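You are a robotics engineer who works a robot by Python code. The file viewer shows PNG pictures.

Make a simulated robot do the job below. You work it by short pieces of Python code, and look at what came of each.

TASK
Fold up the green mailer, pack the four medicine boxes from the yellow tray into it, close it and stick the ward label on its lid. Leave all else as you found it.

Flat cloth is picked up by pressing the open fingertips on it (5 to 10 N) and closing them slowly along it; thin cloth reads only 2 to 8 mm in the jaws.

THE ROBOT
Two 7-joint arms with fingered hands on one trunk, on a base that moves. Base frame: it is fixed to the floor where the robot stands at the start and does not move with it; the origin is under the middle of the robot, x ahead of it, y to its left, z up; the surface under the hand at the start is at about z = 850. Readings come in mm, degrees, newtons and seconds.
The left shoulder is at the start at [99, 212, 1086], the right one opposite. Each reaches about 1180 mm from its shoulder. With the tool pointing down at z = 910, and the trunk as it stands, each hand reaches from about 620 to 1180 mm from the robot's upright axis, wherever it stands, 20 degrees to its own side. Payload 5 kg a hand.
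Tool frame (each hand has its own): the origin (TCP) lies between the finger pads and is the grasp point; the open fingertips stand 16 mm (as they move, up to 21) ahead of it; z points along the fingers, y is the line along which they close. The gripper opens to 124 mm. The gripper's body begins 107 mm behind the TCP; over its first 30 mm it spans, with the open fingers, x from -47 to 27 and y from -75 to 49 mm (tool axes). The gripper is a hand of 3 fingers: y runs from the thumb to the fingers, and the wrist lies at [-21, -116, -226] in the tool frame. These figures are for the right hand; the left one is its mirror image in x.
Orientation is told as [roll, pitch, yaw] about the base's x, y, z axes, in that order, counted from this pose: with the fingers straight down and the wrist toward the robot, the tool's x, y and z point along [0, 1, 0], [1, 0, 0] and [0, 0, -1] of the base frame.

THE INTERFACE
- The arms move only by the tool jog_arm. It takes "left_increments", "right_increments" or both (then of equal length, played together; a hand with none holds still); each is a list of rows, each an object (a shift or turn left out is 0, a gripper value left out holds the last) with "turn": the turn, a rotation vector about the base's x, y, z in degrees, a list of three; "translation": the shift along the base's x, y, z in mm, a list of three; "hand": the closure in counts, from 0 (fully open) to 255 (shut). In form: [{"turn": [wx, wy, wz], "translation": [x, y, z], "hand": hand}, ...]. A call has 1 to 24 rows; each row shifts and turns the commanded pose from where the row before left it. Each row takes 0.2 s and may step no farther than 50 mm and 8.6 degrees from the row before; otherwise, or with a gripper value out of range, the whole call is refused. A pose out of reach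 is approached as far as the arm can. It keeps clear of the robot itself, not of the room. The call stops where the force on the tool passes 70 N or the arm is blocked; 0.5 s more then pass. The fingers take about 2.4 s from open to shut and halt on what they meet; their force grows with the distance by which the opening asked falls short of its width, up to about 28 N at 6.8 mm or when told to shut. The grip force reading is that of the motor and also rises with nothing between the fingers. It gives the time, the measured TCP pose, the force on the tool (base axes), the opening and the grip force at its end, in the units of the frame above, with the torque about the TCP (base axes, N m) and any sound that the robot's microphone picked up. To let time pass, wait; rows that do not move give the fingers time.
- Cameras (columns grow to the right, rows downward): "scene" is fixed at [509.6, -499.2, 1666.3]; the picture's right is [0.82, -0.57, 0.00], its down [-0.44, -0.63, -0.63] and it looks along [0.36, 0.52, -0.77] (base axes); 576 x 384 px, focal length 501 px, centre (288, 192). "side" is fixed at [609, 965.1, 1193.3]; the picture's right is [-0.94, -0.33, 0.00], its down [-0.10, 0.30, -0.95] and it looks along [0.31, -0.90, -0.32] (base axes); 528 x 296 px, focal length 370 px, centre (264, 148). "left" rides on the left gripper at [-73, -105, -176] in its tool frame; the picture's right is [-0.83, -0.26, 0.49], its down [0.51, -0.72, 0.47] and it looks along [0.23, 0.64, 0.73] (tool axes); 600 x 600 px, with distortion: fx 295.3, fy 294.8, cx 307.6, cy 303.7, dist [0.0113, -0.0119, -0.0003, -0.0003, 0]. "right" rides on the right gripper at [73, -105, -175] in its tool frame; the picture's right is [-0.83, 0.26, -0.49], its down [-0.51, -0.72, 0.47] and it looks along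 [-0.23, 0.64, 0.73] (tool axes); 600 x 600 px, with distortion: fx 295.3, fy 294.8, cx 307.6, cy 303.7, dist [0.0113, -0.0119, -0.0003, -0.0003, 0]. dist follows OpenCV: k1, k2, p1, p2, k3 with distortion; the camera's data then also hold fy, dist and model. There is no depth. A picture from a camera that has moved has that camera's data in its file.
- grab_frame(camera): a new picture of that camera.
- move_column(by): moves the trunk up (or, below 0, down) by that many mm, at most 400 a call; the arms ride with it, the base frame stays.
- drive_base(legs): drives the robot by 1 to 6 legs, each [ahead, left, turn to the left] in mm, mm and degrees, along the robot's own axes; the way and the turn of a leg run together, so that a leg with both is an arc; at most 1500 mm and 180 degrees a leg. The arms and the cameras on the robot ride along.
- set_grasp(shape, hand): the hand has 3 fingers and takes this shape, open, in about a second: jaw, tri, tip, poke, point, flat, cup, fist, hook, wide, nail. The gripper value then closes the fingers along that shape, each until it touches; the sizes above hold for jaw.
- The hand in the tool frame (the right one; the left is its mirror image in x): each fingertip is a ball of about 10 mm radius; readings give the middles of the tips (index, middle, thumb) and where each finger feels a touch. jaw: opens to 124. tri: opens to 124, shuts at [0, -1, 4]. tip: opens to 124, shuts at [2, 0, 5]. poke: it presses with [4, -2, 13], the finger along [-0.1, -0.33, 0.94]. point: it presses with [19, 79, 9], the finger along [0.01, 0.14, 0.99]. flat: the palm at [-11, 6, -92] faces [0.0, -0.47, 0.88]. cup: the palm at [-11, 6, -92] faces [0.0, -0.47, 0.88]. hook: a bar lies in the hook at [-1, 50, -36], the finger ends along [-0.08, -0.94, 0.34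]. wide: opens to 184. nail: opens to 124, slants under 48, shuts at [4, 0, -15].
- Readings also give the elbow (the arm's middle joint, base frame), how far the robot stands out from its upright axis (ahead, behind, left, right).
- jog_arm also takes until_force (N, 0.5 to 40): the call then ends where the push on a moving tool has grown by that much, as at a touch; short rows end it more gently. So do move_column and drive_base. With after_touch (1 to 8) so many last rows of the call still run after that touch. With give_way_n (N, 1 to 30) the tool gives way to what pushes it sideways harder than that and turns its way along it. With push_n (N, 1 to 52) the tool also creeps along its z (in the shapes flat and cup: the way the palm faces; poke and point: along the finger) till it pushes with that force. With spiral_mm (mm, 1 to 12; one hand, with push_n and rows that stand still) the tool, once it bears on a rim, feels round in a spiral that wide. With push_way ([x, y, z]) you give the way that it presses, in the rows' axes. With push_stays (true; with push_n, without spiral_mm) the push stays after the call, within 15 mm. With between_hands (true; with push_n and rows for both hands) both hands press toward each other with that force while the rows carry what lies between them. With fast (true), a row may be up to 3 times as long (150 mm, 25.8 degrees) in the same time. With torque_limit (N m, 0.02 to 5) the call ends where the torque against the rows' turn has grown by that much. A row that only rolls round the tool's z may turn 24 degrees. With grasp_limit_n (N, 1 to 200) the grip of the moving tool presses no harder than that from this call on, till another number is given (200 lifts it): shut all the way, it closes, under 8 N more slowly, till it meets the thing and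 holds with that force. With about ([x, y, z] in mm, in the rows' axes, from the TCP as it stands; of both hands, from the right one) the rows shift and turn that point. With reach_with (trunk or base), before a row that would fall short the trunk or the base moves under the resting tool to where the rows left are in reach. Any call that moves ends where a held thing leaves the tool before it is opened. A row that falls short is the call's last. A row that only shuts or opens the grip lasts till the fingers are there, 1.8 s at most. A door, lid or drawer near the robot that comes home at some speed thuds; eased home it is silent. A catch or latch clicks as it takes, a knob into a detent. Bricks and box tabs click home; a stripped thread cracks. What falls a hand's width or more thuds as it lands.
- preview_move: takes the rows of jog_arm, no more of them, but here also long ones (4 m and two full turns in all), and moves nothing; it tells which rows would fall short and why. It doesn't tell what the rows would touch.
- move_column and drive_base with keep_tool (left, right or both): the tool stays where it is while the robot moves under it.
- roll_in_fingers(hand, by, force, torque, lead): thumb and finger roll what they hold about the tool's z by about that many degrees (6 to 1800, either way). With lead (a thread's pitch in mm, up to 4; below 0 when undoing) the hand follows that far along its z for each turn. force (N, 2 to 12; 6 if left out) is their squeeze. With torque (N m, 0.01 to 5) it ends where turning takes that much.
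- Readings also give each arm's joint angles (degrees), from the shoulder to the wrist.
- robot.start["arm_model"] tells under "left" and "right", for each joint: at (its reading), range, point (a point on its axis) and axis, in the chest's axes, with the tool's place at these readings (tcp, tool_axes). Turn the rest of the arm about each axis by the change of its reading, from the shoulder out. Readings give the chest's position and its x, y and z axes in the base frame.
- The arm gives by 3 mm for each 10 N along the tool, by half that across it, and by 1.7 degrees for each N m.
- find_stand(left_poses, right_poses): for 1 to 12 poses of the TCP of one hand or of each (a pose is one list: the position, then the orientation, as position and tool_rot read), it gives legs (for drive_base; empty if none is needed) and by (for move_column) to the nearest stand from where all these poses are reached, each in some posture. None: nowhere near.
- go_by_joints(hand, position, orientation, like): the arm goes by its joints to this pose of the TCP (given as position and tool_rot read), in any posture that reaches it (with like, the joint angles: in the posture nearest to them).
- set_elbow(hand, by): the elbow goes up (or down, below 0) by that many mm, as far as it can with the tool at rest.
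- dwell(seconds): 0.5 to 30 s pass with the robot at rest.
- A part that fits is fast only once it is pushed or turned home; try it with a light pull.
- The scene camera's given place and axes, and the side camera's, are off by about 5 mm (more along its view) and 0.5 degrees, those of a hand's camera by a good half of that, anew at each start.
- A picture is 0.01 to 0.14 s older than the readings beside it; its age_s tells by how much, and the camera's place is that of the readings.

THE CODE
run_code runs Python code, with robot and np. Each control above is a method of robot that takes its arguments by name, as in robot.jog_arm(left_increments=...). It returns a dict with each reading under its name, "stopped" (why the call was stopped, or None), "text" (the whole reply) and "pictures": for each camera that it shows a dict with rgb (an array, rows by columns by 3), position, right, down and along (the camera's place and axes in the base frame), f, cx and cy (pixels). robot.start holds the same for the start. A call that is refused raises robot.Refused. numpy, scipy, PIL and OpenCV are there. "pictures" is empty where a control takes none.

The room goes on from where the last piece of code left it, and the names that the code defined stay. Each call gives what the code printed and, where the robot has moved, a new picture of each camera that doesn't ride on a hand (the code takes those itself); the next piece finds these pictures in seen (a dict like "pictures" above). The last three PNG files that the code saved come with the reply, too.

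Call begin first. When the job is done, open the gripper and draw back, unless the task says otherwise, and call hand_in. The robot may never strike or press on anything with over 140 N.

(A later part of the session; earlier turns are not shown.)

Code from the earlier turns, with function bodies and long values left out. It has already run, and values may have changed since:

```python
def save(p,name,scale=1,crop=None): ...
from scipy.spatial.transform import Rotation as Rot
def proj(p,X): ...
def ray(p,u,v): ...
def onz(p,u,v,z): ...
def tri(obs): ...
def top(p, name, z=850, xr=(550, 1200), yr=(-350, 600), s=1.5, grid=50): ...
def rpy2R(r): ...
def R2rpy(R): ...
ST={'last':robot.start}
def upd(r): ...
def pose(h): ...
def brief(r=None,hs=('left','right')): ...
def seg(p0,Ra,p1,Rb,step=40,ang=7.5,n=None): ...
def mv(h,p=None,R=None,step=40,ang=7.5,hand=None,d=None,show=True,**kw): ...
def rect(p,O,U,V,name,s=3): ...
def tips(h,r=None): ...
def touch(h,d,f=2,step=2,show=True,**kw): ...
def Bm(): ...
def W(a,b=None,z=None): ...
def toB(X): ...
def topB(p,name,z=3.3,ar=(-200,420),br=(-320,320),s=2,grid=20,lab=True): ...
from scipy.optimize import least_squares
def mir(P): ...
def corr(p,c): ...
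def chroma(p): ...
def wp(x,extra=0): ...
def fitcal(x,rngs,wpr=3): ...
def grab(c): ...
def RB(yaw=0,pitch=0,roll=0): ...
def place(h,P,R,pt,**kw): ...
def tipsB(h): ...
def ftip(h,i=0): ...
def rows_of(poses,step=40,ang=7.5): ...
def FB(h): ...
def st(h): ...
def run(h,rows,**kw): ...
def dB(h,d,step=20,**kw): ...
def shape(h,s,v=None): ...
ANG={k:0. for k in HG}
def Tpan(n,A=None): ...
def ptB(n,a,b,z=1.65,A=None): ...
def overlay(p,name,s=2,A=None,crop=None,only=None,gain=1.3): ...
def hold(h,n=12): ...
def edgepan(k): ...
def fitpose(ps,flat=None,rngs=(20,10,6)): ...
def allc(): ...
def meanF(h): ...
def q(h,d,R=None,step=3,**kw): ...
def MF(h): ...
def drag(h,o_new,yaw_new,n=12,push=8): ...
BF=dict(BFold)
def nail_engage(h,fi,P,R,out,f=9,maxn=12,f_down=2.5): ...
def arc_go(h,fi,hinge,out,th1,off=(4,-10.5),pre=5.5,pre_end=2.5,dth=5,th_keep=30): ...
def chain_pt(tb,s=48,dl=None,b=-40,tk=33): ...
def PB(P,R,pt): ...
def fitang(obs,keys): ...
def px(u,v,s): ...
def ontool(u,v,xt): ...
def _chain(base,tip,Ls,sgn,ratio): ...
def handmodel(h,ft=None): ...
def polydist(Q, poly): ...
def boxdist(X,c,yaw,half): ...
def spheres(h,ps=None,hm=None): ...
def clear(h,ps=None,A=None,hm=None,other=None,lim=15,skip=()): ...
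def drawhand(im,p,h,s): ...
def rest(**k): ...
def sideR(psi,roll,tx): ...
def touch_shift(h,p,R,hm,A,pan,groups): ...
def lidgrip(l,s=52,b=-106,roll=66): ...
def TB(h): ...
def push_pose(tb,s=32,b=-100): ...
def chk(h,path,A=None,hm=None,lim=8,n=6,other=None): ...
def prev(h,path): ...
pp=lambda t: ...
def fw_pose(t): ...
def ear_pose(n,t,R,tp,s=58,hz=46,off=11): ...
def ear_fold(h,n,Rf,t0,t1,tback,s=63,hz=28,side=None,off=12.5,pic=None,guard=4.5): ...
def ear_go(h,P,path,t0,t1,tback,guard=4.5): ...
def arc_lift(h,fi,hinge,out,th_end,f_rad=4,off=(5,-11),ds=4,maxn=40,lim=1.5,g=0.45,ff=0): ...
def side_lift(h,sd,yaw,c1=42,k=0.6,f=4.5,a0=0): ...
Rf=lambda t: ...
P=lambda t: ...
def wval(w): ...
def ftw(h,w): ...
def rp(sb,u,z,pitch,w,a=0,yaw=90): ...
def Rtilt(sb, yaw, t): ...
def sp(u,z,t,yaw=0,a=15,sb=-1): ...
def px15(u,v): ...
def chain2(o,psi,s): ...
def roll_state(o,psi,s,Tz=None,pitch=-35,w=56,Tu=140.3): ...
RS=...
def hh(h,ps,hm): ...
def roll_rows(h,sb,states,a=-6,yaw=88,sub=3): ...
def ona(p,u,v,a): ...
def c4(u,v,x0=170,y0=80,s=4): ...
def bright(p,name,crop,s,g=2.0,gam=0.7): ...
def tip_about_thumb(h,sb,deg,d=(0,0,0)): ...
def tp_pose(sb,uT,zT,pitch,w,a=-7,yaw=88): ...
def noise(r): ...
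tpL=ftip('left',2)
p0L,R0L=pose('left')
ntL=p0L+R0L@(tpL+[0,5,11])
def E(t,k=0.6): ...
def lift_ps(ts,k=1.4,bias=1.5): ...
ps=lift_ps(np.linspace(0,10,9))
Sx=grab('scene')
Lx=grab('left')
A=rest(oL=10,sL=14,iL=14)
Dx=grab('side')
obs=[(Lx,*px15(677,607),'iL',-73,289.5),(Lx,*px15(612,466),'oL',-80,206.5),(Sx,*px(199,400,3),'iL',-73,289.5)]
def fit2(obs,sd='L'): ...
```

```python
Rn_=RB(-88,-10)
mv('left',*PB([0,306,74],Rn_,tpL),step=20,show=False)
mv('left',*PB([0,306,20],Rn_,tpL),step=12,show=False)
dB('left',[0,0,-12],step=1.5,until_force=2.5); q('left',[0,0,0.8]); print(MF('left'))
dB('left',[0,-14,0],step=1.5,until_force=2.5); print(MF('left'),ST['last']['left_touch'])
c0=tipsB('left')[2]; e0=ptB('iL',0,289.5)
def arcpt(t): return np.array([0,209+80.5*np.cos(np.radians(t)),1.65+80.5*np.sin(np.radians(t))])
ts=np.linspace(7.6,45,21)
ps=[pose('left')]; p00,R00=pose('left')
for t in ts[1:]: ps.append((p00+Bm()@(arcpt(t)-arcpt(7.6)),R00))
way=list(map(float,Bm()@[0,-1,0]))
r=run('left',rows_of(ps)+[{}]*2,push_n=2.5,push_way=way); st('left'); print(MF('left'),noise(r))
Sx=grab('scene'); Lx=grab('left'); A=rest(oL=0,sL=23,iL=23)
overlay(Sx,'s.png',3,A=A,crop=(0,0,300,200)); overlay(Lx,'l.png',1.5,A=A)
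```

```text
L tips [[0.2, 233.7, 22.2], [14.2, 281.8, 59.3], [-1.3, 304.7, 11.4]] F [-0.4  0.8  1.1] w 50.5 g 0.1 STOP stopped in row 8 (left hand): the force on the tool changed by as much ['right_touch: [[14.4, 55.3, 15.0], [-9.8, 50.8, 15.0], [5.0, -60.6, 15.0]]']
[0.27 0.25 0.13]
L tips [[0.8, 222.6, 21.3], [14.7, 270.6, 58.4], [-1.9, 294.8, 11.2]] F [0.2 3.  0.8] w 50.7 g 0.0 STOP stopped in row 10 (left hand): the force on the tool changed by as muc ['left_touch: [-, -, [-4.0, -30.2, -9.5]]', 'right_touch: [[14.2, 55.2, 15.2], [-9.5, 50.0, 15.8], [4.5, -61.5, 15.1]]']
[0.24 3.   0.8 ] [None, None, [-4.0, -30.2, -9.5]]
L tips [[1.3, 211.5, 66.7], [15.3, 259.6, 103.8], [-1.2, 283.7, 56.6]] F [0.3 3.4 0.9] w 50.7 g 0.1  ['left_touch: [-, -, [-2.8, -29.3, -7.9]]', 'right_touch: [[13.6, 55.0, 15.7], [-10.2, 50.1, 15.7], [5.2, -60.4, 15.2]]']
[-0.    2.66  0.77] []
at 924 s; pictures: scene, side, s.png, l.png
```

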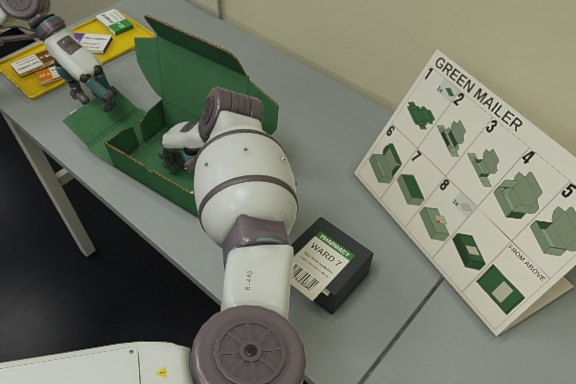

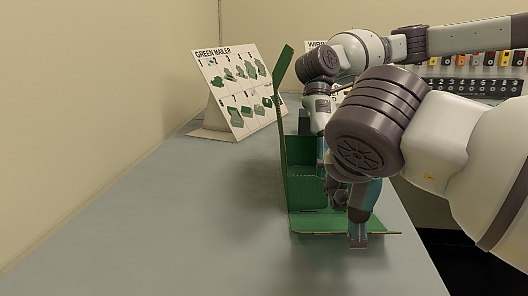

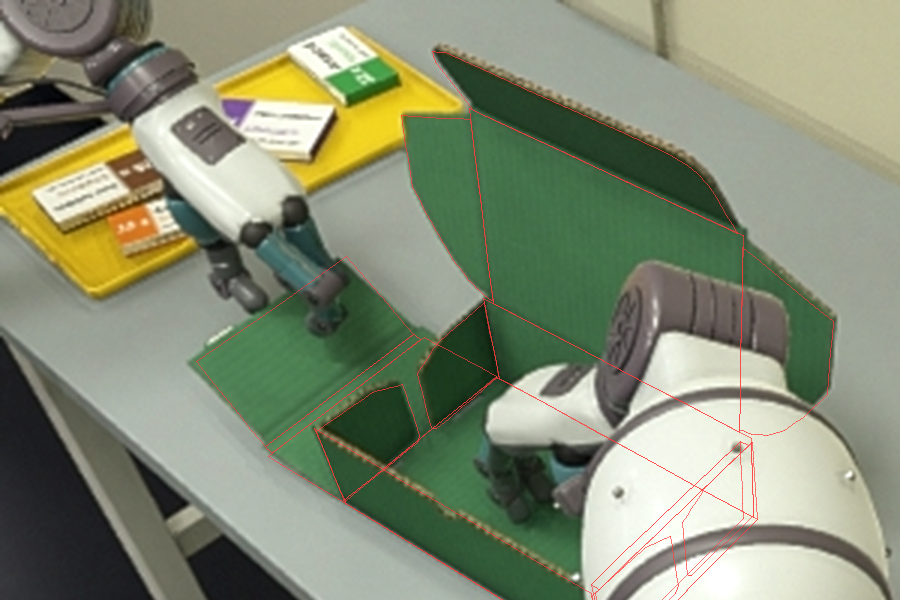

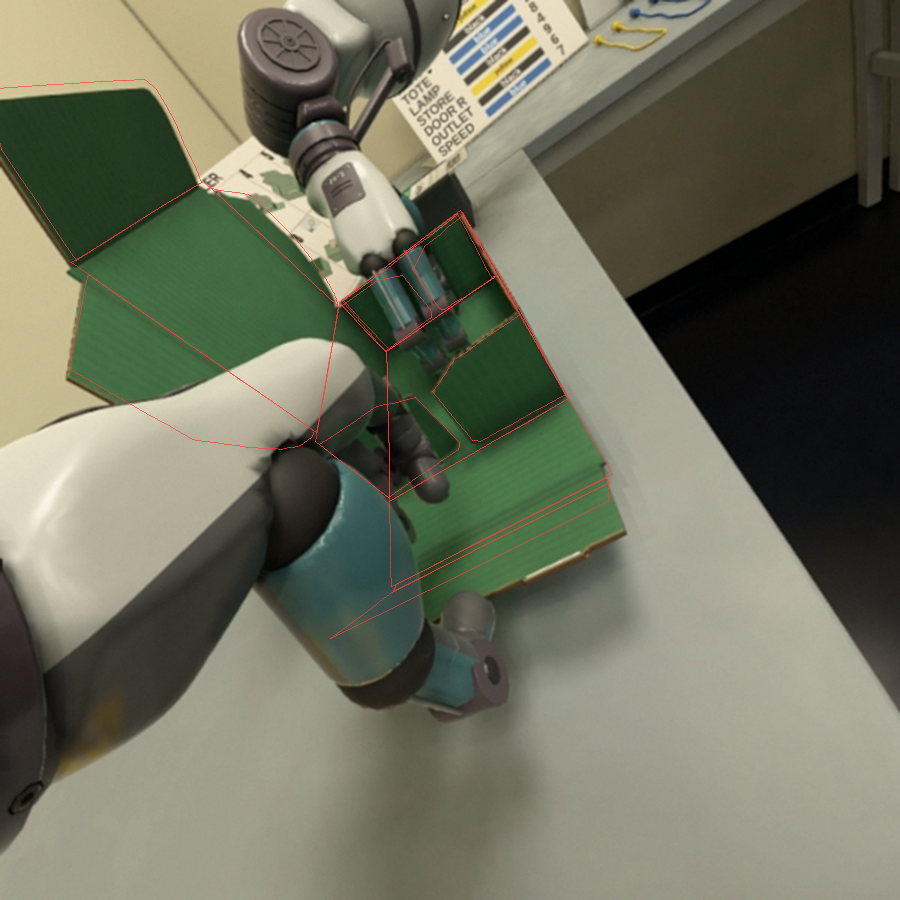

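```python
p00,R00=pose('left'); cpt=np.array([0,-29.3,-8.0]); c0=toB(p00+R00@cpt); print(c0)
k=0.75; ts=np.linspace(11,44,22); print(E(11,k),E(44,k))
ps=[(p00,R00)]
for t in ts[1:]:
    R_=Rot.from_rotvec(Bm()[:,0]*0.25*(t-11)*(1+2*k),degrees=True).as_matrix()@R00
    ps.append((W(c0+E(t,k)-E(11,k))-R_@cpt,R_))
print(clear('left',ps[-1],rest(oL=44,sL=33,iL=33),lim=10),hh('left',ps[-1],handmodel('left')))
r=run('left',rows_of(ps)+[{}]*3); st('left'); print(MF('left'))
Sx=grab('scene'); Lx=grab('left'); A=rest(oL=44,sL=33,iL=33)
overlay(Sx,'s.png',3,A=A,crop=(0,0,300,200)); overlay(Lx,'l.png',1.5,A=A)
```

```text
[  2.05 275.59  51.29]
[  0.   277.74  53.43] [  0.   160.42 133.36]
{('th3', 'iL'): -6.0} (39, np.str_('idx1'), np.str_('palm'))
L tips [[0.9, 93.0, 125.4], [14.8, 125.1, 176.9], [-1.4, 163.7, 140.0]] F [0.2 0.5 0.2] w 50.7 g 0.1  ['left_touch: [-, -, [1.8, -29.1, -2.8]]', 'right_touch: [[14.2, 54.9, 14.5], [-9.7, 50.0, 14.9], [5.1, -61.0, 15.0]]']
[0.38 1.17 0.79]
at 928 s; pictures: scene, side, s.png, l.png
```

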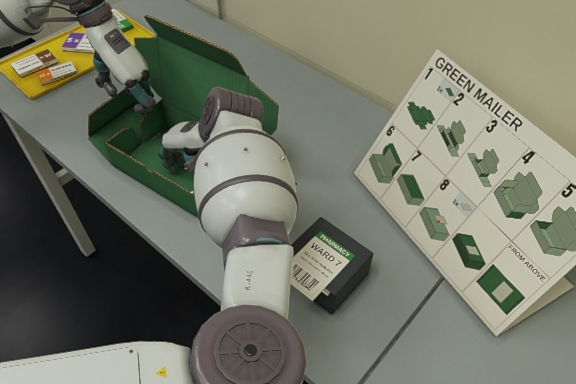

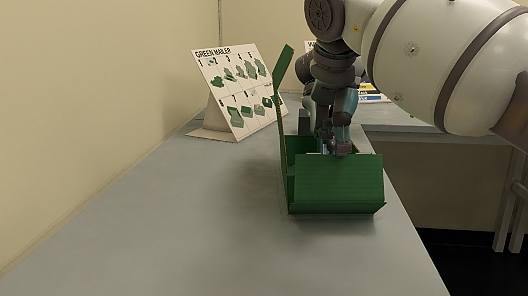

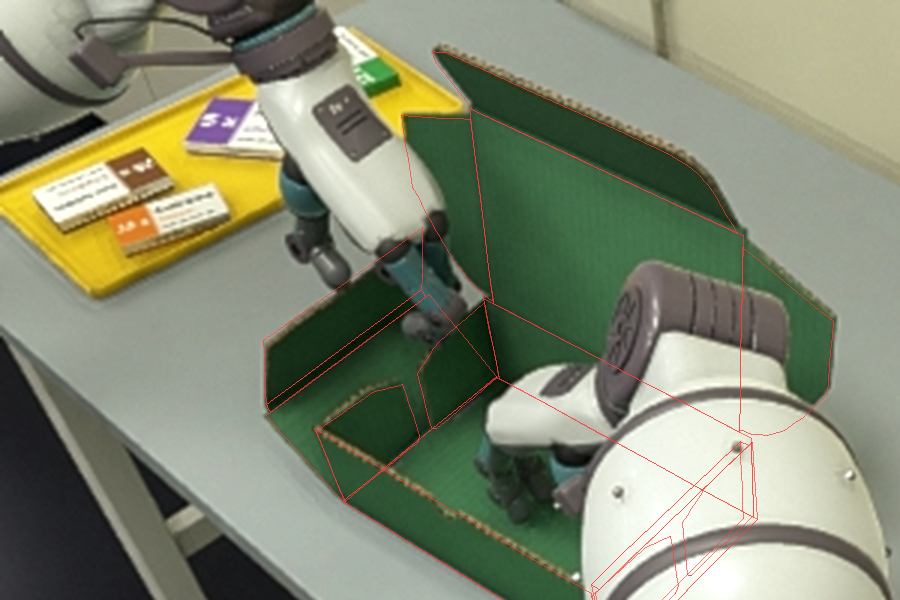

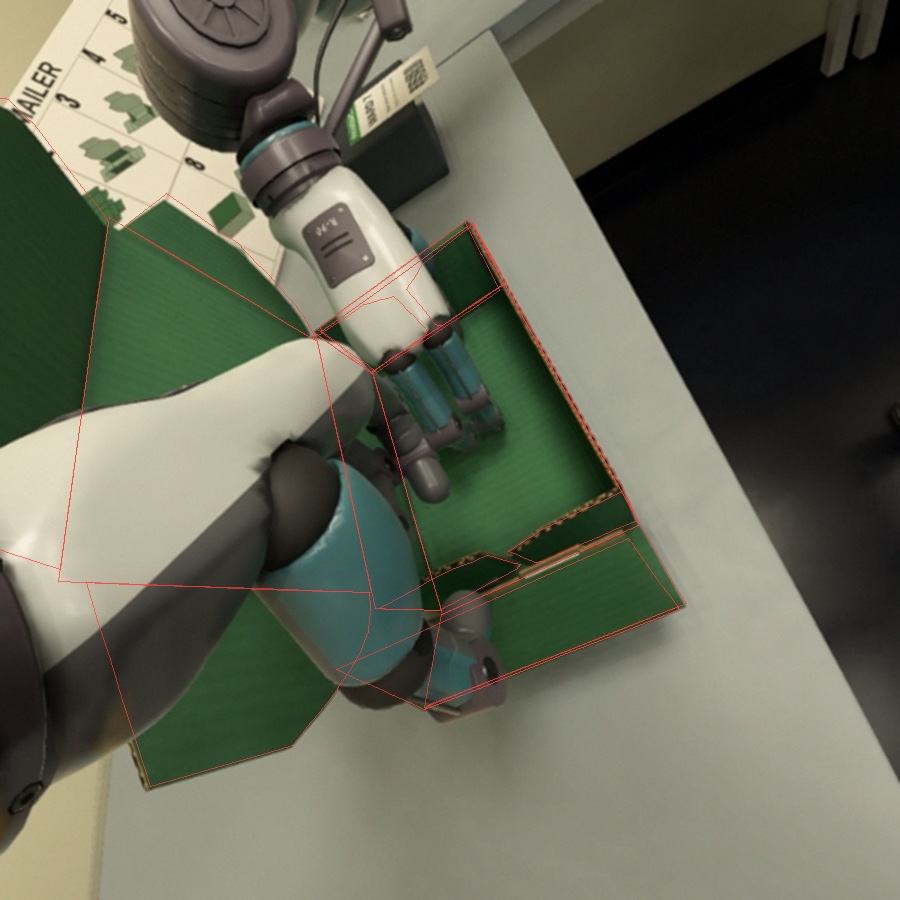

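```python
back=ps[::-1][:12]
run('left',rows_of([pose('left')]+back[1:]))
dB('left',[0,22,55],step=12)
mv('left',R=RB(-88,-5),d=Bm()@np.array([0,20,25]),show=False)
shape('left','jaw',wval(24)); st('left')
Sx=grab('scene'); Lx=grab('left'); Dx=grab('side'); A=rest(oL=21,sL=13,iL=13)
overlay(Sx,'s.png',3,A=A,crop=(0,0,300,200)); overlay(Lx,'l.png',1.5,A=A)
```

```text
L tips [[0.4, 183.3, 166.5], [14.3, 224.3, 211.3], [-2.0, 255.8, 168.7]] F [-0.   0.5  0.2] w 50.9 g 0.0  ['right_touch: [[13.4, 54.5, 14.7], [-10.5, 50.3, 14.7], [5.0, -60.7, 14.2]]']
L tips [[-5.8, 221.3, 177.5], [16.4, 219.8, 176.2], [-0.0, 261.2, 175.2]] F [-0.4 -0.2  0.7] w 23.5 g 0.0  ['right_touch: [[14.1, 55.1, 15.2], [-9.8, 49.1, 14.7], [4.1, -60.8, 15.0]]']
at 937 s; pictures: scene, side, s.png, l.png
```

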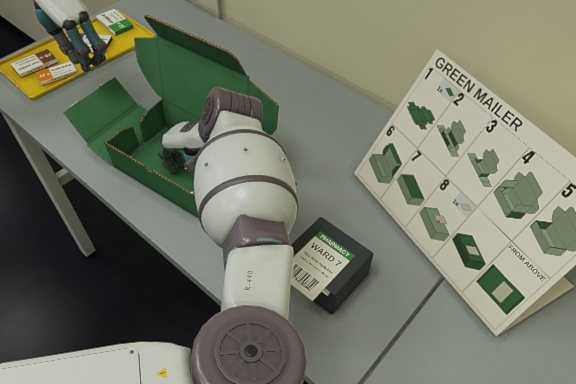

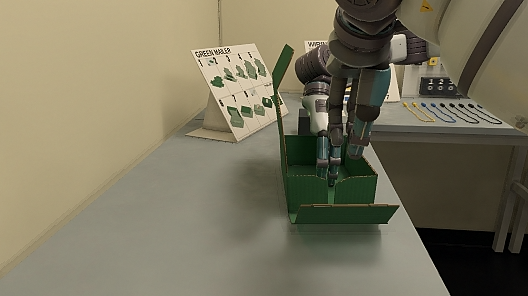

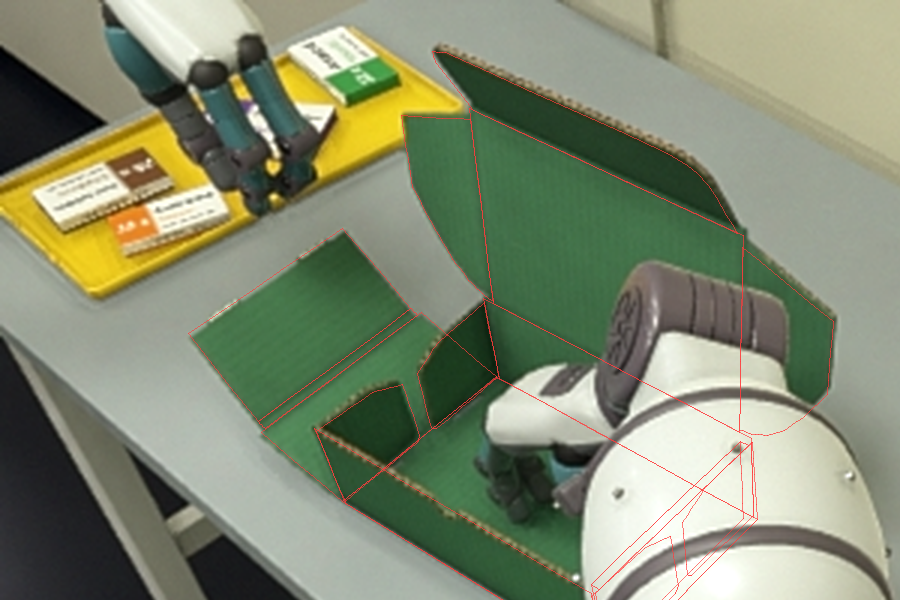

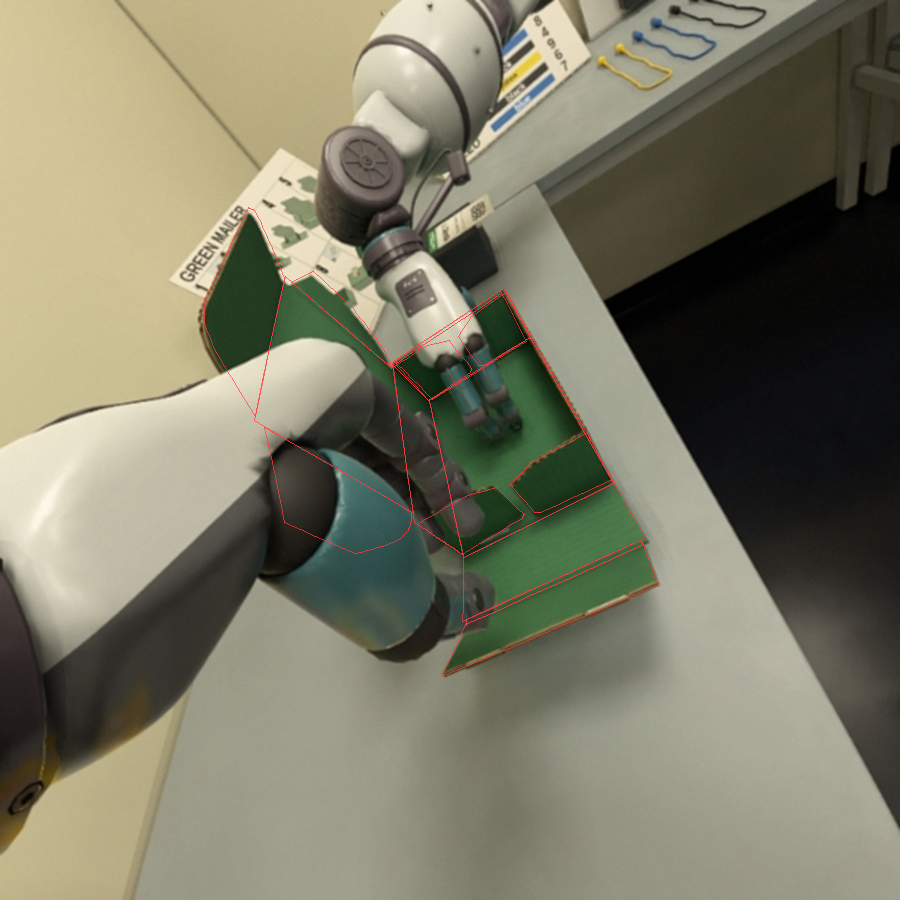

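```python
ANG.update(oL=21,sL=13,iL=13)
hmL=handmodel('left')
def spL(u,z,t,yaw=0): return sp(u,z,t,yaw=yaw,a=15,sb=1)
def arcL(t,r_=100): return spL(127.5+r_*np.cos(np.radians(t)),1.65+r_*np.sin(np.radians(t)),44-4*(t-22)/60)
path=[pose('left'),spL(295,160,20,45),spL(295,120,38),spL(288,46,44),spL(240,42,44)]
chk('left',path,hm=hmL); prev('left',path+[arcL(t) for t in (22,40,60,83)])
for t,A in [(22,rest(oL=24)),(45,rest(oL=48)),(65,rest(oL=68)),(83,rest(oL=88))]:
    print(t,clear('left',arcL(t),A,hmL,lim=12))
```

```text
[ -6. 249.  39.] {('idx2', 'iL'): 6.0, ('idx1', 'iL'): 5.0, ('idx3', 'iL'): 7.0}
every row is in reach
22 {('idx3', 'oL'): 11.0, ('idx3', 'sL'): 5.0, ('th3', 'sL'): 10.0, ('th2', 'iL'): 5.0, ('idx3', 'iL'): -0.0, ('th1', 'iL'): 6.0, ('idx2', 'iL'): -1.0, ('idx1', 'iL'): -0.0, ('th3', 'iL'): 6.0}
45 {('idx3', 'oL'): 11.0, ('idx3', 'sL'): 5.0, ('th3', 'sL'): 9.0, ('idx2', 'iL'): 6.0, ('idx3', 'iL'): 2.0, ('th3', 'iL'): 8.0}
65 {('idx3', 'oL'): 11.0, ('th3', 'oL'): 12.0, ('idx3', 'sL'): 5.0, ('th3', 'sL'): 7.0, ('idx2', 'iL'): 10.0, ('idx3', 'iL'): 2.0, ('th3', 'iL'): 7.0}
83 {('idx3', 'oL'): 12.0, ('th3', 'oL'): 11.0, ('idx3', 'sL'): 7.0, ('th3', 'sL'): 8.0, ('idx3', 'iL'): 5.0, ('th3', 'iL'): 8.0}
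at 937 s; pictures: scene, side
```

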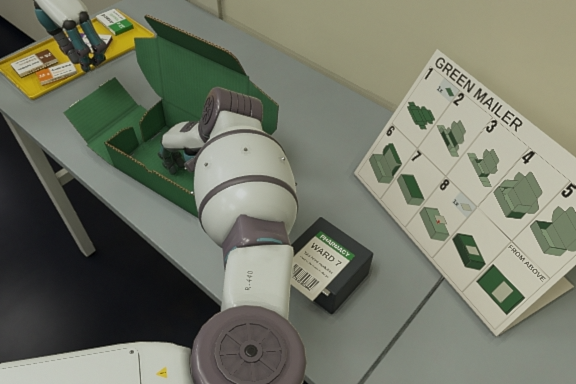

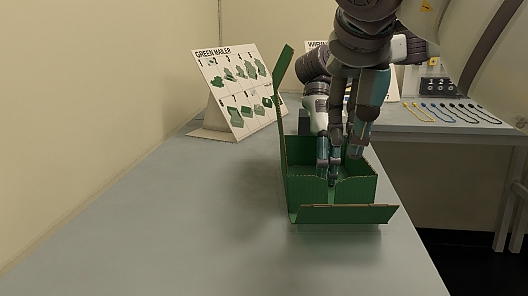

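```python
for p_,R_ in path[1:]: mv('left',p_,R_,step=25,show=False)
st('left')
for ta,tb in [(22,45),(45,68),(68,82),(82,87)]:
    r=run('left',rows_of([pose('left')]+[arcL(t) for t in np.linspace(ta,tb,7)],step=8)+[{}]*3,until_force=8); print(tb,tipsB('left')[0],MF('left'),r['stopped'])
    if r['stopped']: break
Sx=grab('scene'); Lx=grab('left'); A=rest(oL=90,sL=16,iL=15)
overlay(Sx,'s.png',3,A=A,crop=(0,0,300,200)); overlay(Lx,'l.png',1.5,A=A)
```

```text
L tips [[16.6, 238.2, 42.1], [16.3, 254.2, 26.4], [-27.9, 245.9, 39.1]] F [-0.  -0.4  1. ] w 23.8 g 0.1  ['right_touch: [[13.6, 54.9, 15.4], [-9.9, 48.0, 14.7], [5.7, -60.1, 14.8]]']
45 [ 15.9 200.7  71. ] [ 0.22  1.89 -0.06] None
68 [ 15.  162.6  96.5] [-0.3   1.55  0.94] None
82 [ 16.1 143.7 100.5] [-0.39  1.28  0.46] None
87 [ 15.5 131.4  99.8] [0.48 1.09 0.84] None
at 953 s; pictures: scene, side, s.png, l.png
```

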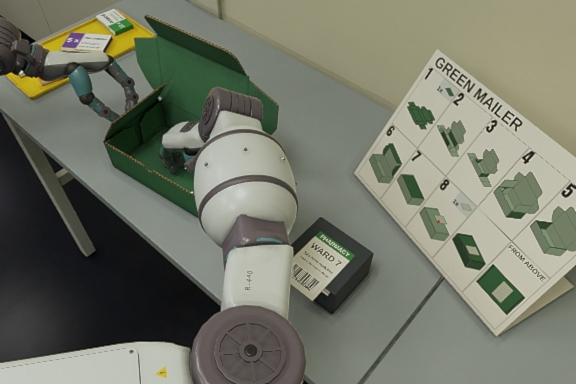

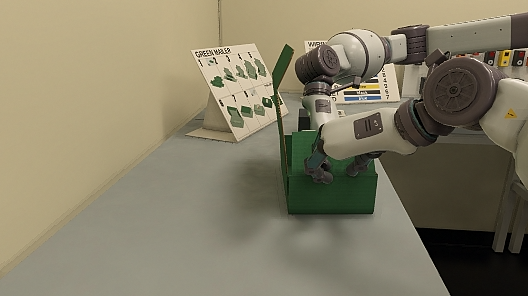

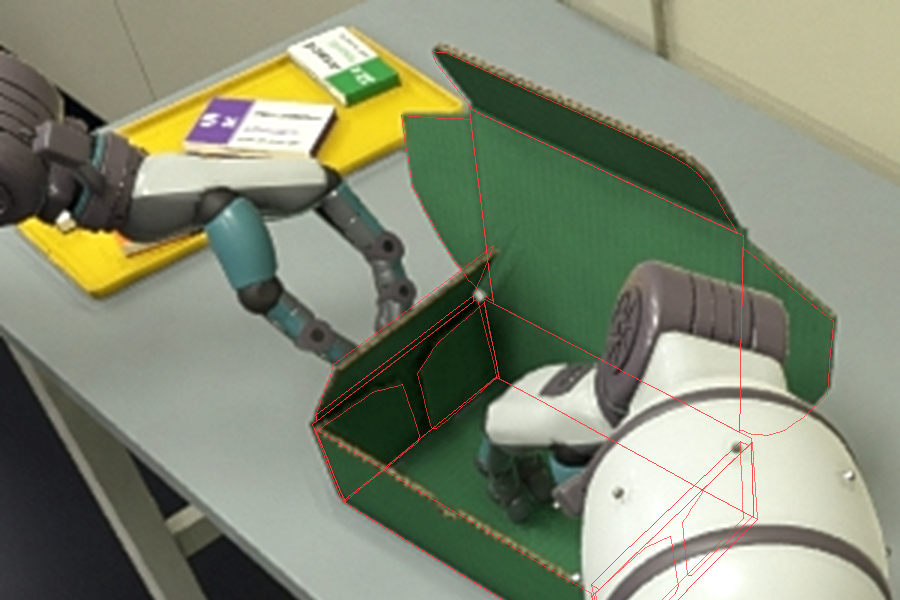

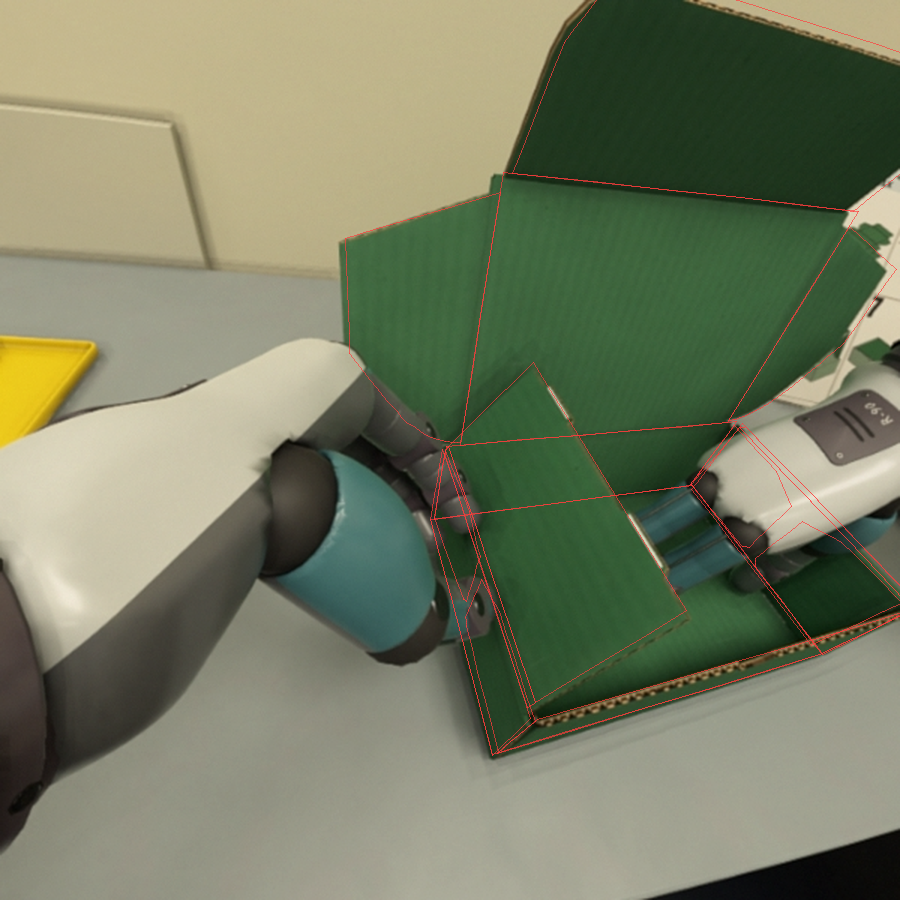

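```python
run('left',rows_of([pose('left')]+[arcL(t) for t in (78,68,58,48)]+[spL(235,100,38)],step=12)+[{}]*2); st('left')
Sx=grab('scene'); Lx=grab('left'); ANG.update(oL=53,sL=14,iL=14)
overlay(Lx,'l.png',1.5)
for o,psi,s,Tz in RS[2:]:
    F_,pit,w=roll_state(o,psi,s,Tz)
    ps=rp(1,F_[0],F_[1],pit,w,a=-6,yaw=88); hm_=handmodel('left',ftw('left',w))
    A=rest(oL=o,sL=(psi-o)/2,iL=(psi-o)/2)
    cl=clear('left',ps,A,hm_,lim=10); cr=clear('right',None,A,lim=25)
    print(o,psi,hh('left',ps,hm_),{k:v for k,v in cl.items() if k[1] not in('iL','oL','sL','eFL','eBL')},{k:v for k,v in cr.items() if k[1]=='iL'})
```

```text
L tips [[14.9, 235.8, 99.5], [14.6, 252.5, 85.5], [-29.6, 242.9, 97.2]] F [-0.7  0.7 -0.2] w 24.0 g 0.0  ['right_touch: [[13.5, 53.6, 14.9], [-10.5, 48.7, 15.4], [5.0, -61.0, 15.4]]']
76 116 (108, np.str_('idx3'), np.str_('idx1')) {} {}
85 135 (80, np.str_('idx3'), np.str_('idx1')) {} {}
89 152 (60, np.str_('idx3'), np.str_('idx1')) {} {}
90 166 (47, np.str_('idx3'), np.str_('idx1')) {} {}
90 180 (36, np.str_('idx3'), np.str_('idx1')) {} {('mid2', 'iL'): 17.0, ('idx2', 'iL'): 17.0, ('idx1', 'iL'): 15.0, ('mid1', 'iL'): 16.0}
90 195 (25, np.str_('idx2'), np.str_('idx1')) {} {('mid2', 'iL'): 11.0, ('idx2', 'iL'): 10.0, ('idx1', 'iL'): 10.0, ('mid1', 'iL'): 11.0}
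90 210 (17, np.str_('idx2'), np.str_('idx1')) {} {('mid2', 'iL'): 21.0, ('idx2', 'iL'): 20.0, ('idx1', 'iL'): 22.0, ('mid1', 'iL'): 23.0}
90 225 (13, np.str_('idx2'), np.str_('idx1')) {} {}
90 240 (12, np.str_('idx1'), np.str_('idx1')) {} {}
90 252 (13, np.str_('idx1'), np.str_('idx1')) {} {}
90 262 (19, np.str_('idx1'), np.str_('idx1')) {} {}
90 270 (26, np.str_('idx1'), np.str_('idx1')) {} {}
at 956 s; pictures: scene, side, l.png
```

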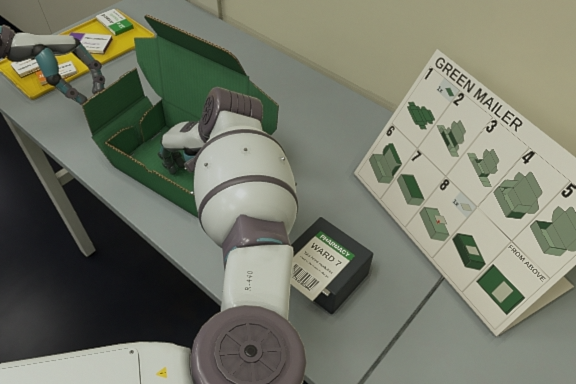

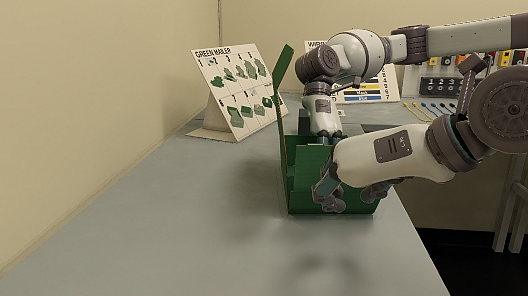

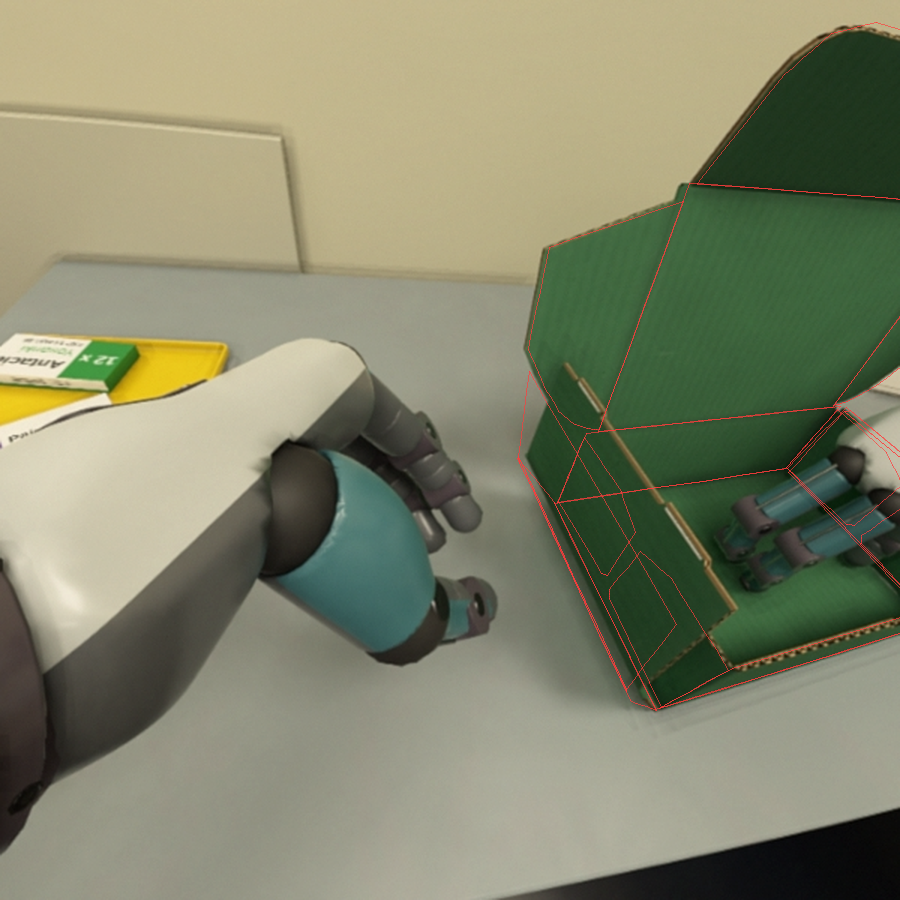

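```python
ANG.update(oL=58,sL=15.5,iL=15.5)
q('right',[0,0,14],step=4)
rows=[{'translation':list(map(float,Bm()@[0,-4.5,0])),'hand':wval(82-9.5*(j+1))} for j in range(4)]
run('right',rows+[{}]*2); st('right')
dB('right',[0,0,-16],step=2,until_force=5); hold('right',20)
hm56=handmodel('left',ftw('left',55))
path=[pose('left'),spL(250,115,30,30),rp(1,240,115,-30,55,a=-6,yaw=88),rp(1,205,112,-35,55,a=-6,yaw=88)]
chk('left',path,hm=hm56); prev('left',path)
```

```text
R tips [[-21.8, -32.0, 14.5], [1.5, -33.3, 14.3], [-17.3, -100.1, 15.1]] F [-0.4  1.1  2.1] w 46.0 g 0.0  ['right_touch: [-, -, [4.4, -40.9, 15.9]]']
R tips [[-20.7, -32.8, 15.5], [1.7, -35.5, 15.8], [-17.4, -98.4, 16.9]] F [-0.1 -0.9  3.2] w 42.9 g 0.1 STOP stopped in row 3 (right hand): the force on the tool changed by as muc ['right_touch: [-, -, [4.0, -38.4, 17.3]]']
R tips [[-23.2, -33.3, 14.9], [1.0, -34.0, 14.8], [-17.8, -97.0, 16.1]] F [-1.2 -1.6 22.3] w 39.6 g 0.0  ['right_touch: [[14.0, 33.2, 16.9], -, [4.0, -37.8, 16.5]]']
every row is in reach
at 962 s; pictures: scene, side
```

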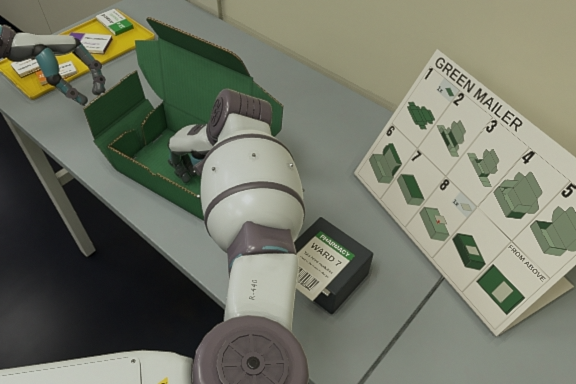

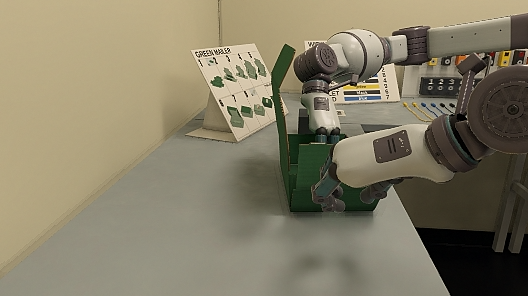

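```python
Sx=grab('scene'); Lx=grab('left'); Rx=grab('right')
overlay(Sx,'s.png',4,crop=(70,0,310,230)); overlay(Lx,'l.png',3,crop=(320,100,600,500)); overlay(Rx,'r.png',2,crop=(100,100,600,600))
```

```text
at 962 s; pictures: s.png, l.png, r.png
```

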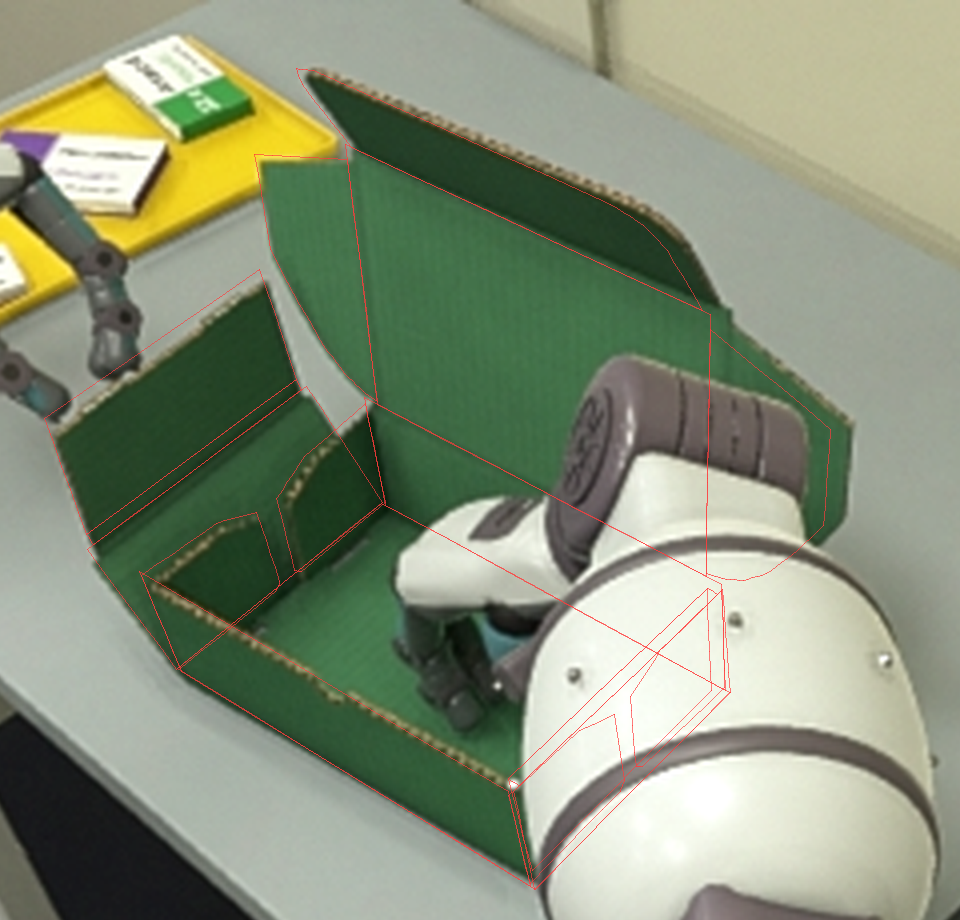

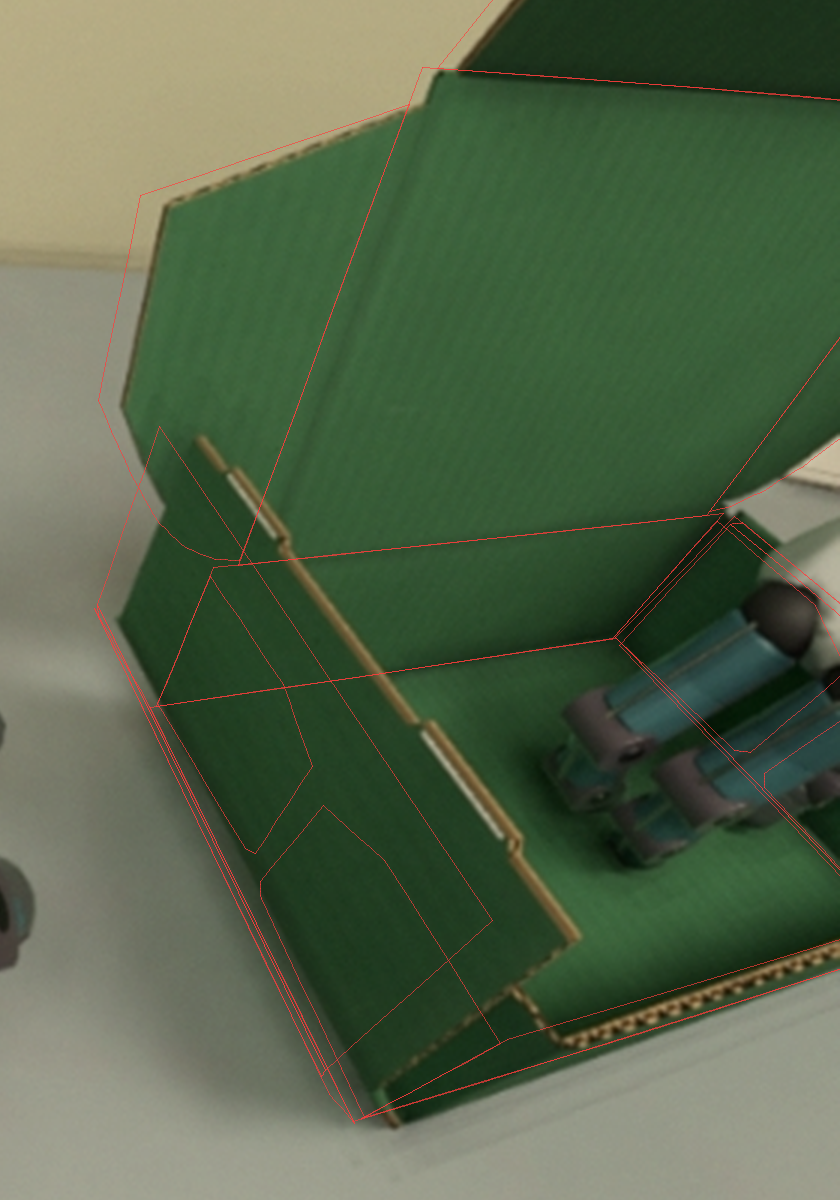

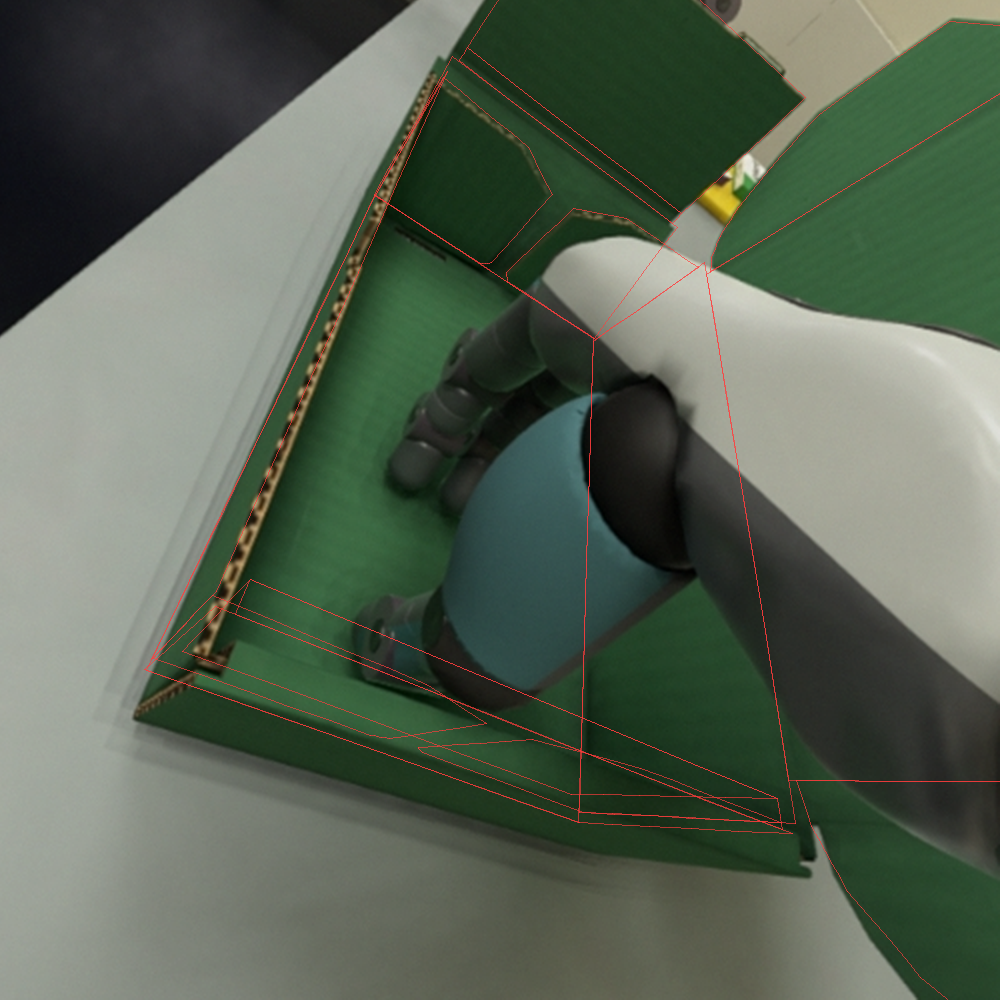

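```python
def cp(u,v,s,x0=0,y0=0): return (x0+(u+.5)/s-.5,y0+(v+.5)/s-.5)
def fitbox(obs,keys=(),apply=True):
    o0,y0=BF['o'].copy(),BF['yaw']
    def setA(x):
        A=dict(ANG)
        for k_,v in zip(keys,x[3:]):
            if k_ in('bL','bR'): A['s'+k_[1]]=A['i'+k_[1]]=v/2
            else: A[k_]=v
        return A
    def f(x):
        BF['o']=np.array([x[0],x[1],850.]); BF['yaw']=x[2]; A=setA(x); e=[]
        for ob in obs:
            p,(u,v),n,a,b=ob[:5]; z=ob[5] if len(ob)>5 else 1.65
            uv=np.array(proj(p,W(ptB(n,a,b,z,A)))).ravel()[:2]; e+=list(uv-[u,v])
        return e
    x0=[o0[0],o0[1],y0]+[ANG['s'+k_[1]]*2 if k_ in('bL','bR') else ANG[k_] for k_ in keys]
    s=least_squares(f,x0,loss='soft_l1'); f(s.x); print(np.round(s.x,1),np.round(s.fun,1))
    if apply: ANG.update(setA(s.x))
    else: BF['o']=o0; BF['yaw']=y0
sS=lambda u,v: cp(u,v,4,70,0); sL_=lambda u,v: cp(u,v,3,320,100); sR_=lambda u,v: cp(u,v,2,100,100)
obs=[(Sx,sS(262,163),'fL',283,184),(Sx,sS(853,422),'fR',283,-184),(Sx,sS(52,432),'iL',-73,289.5),(Sx,sS(268,282),'iL',73,289.5),(Sx,sS(148,585),'front',-157,124.5),(Sx,sS(93,562),'oL',-80,206.5),
(Lx,sL_(166,205),'fL',283,184),(Lx,sL_(122,405),'fL',227,184),(Lx,sL_(440,72),'lid',314,114.5),(Lx,sL_(200,438),'iL',73,289.5),(Lx,sL_(577,938),'iL',-73,289.5),(Lx,sL_(396,1124),'base',-80,127.5),(Lx,sL_(562,1044),'front',-157,124.5),
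(Rx,sR_(137,715),'base',-80.5,-128.5),(Rx,sR_(195,675),'oR',-80,-206.5,0),(Rx,sR_(808,872),'oR',80,-206.5,0),(Rx,sR_(950,20),'fL',283,184)]
fitbox(obs,('oL','bL','lid','front'))
overlay(Lx,'l.png',1.5); overlay(Rx,'r.png',1.5); st('right')
```

```text
[745.8 204.   21.5  57.7  34.2  -5.6  89.3] [-0.9 -0.4 -0.9  0.9  0.4  1.  -0.8  0.  -0.1 -0.1 -0.3  0.5 -0.2 -0.9 -0.   1.1 -0.  -0.2 -0.  -0.3 -0.2 -0.5 -1.4  2.2 -2.8  0.8 -3.8  0.1  1.1  1.9 -2.5
  0.3 -0.7  0.8]
R tips [[-22.6, -24.2, 14.9], [1.6, -25.6, 14.8], [-18.9, -88.1, 16.1]] F [-1.3 -1.5 22.3] w 39.6 g 0.0  ['right_touch: [[14.0, 33.2, 16.9], -, [4.0, -37.8, 16.5]]']
at 962 s; pictures: l.png, r.png
```

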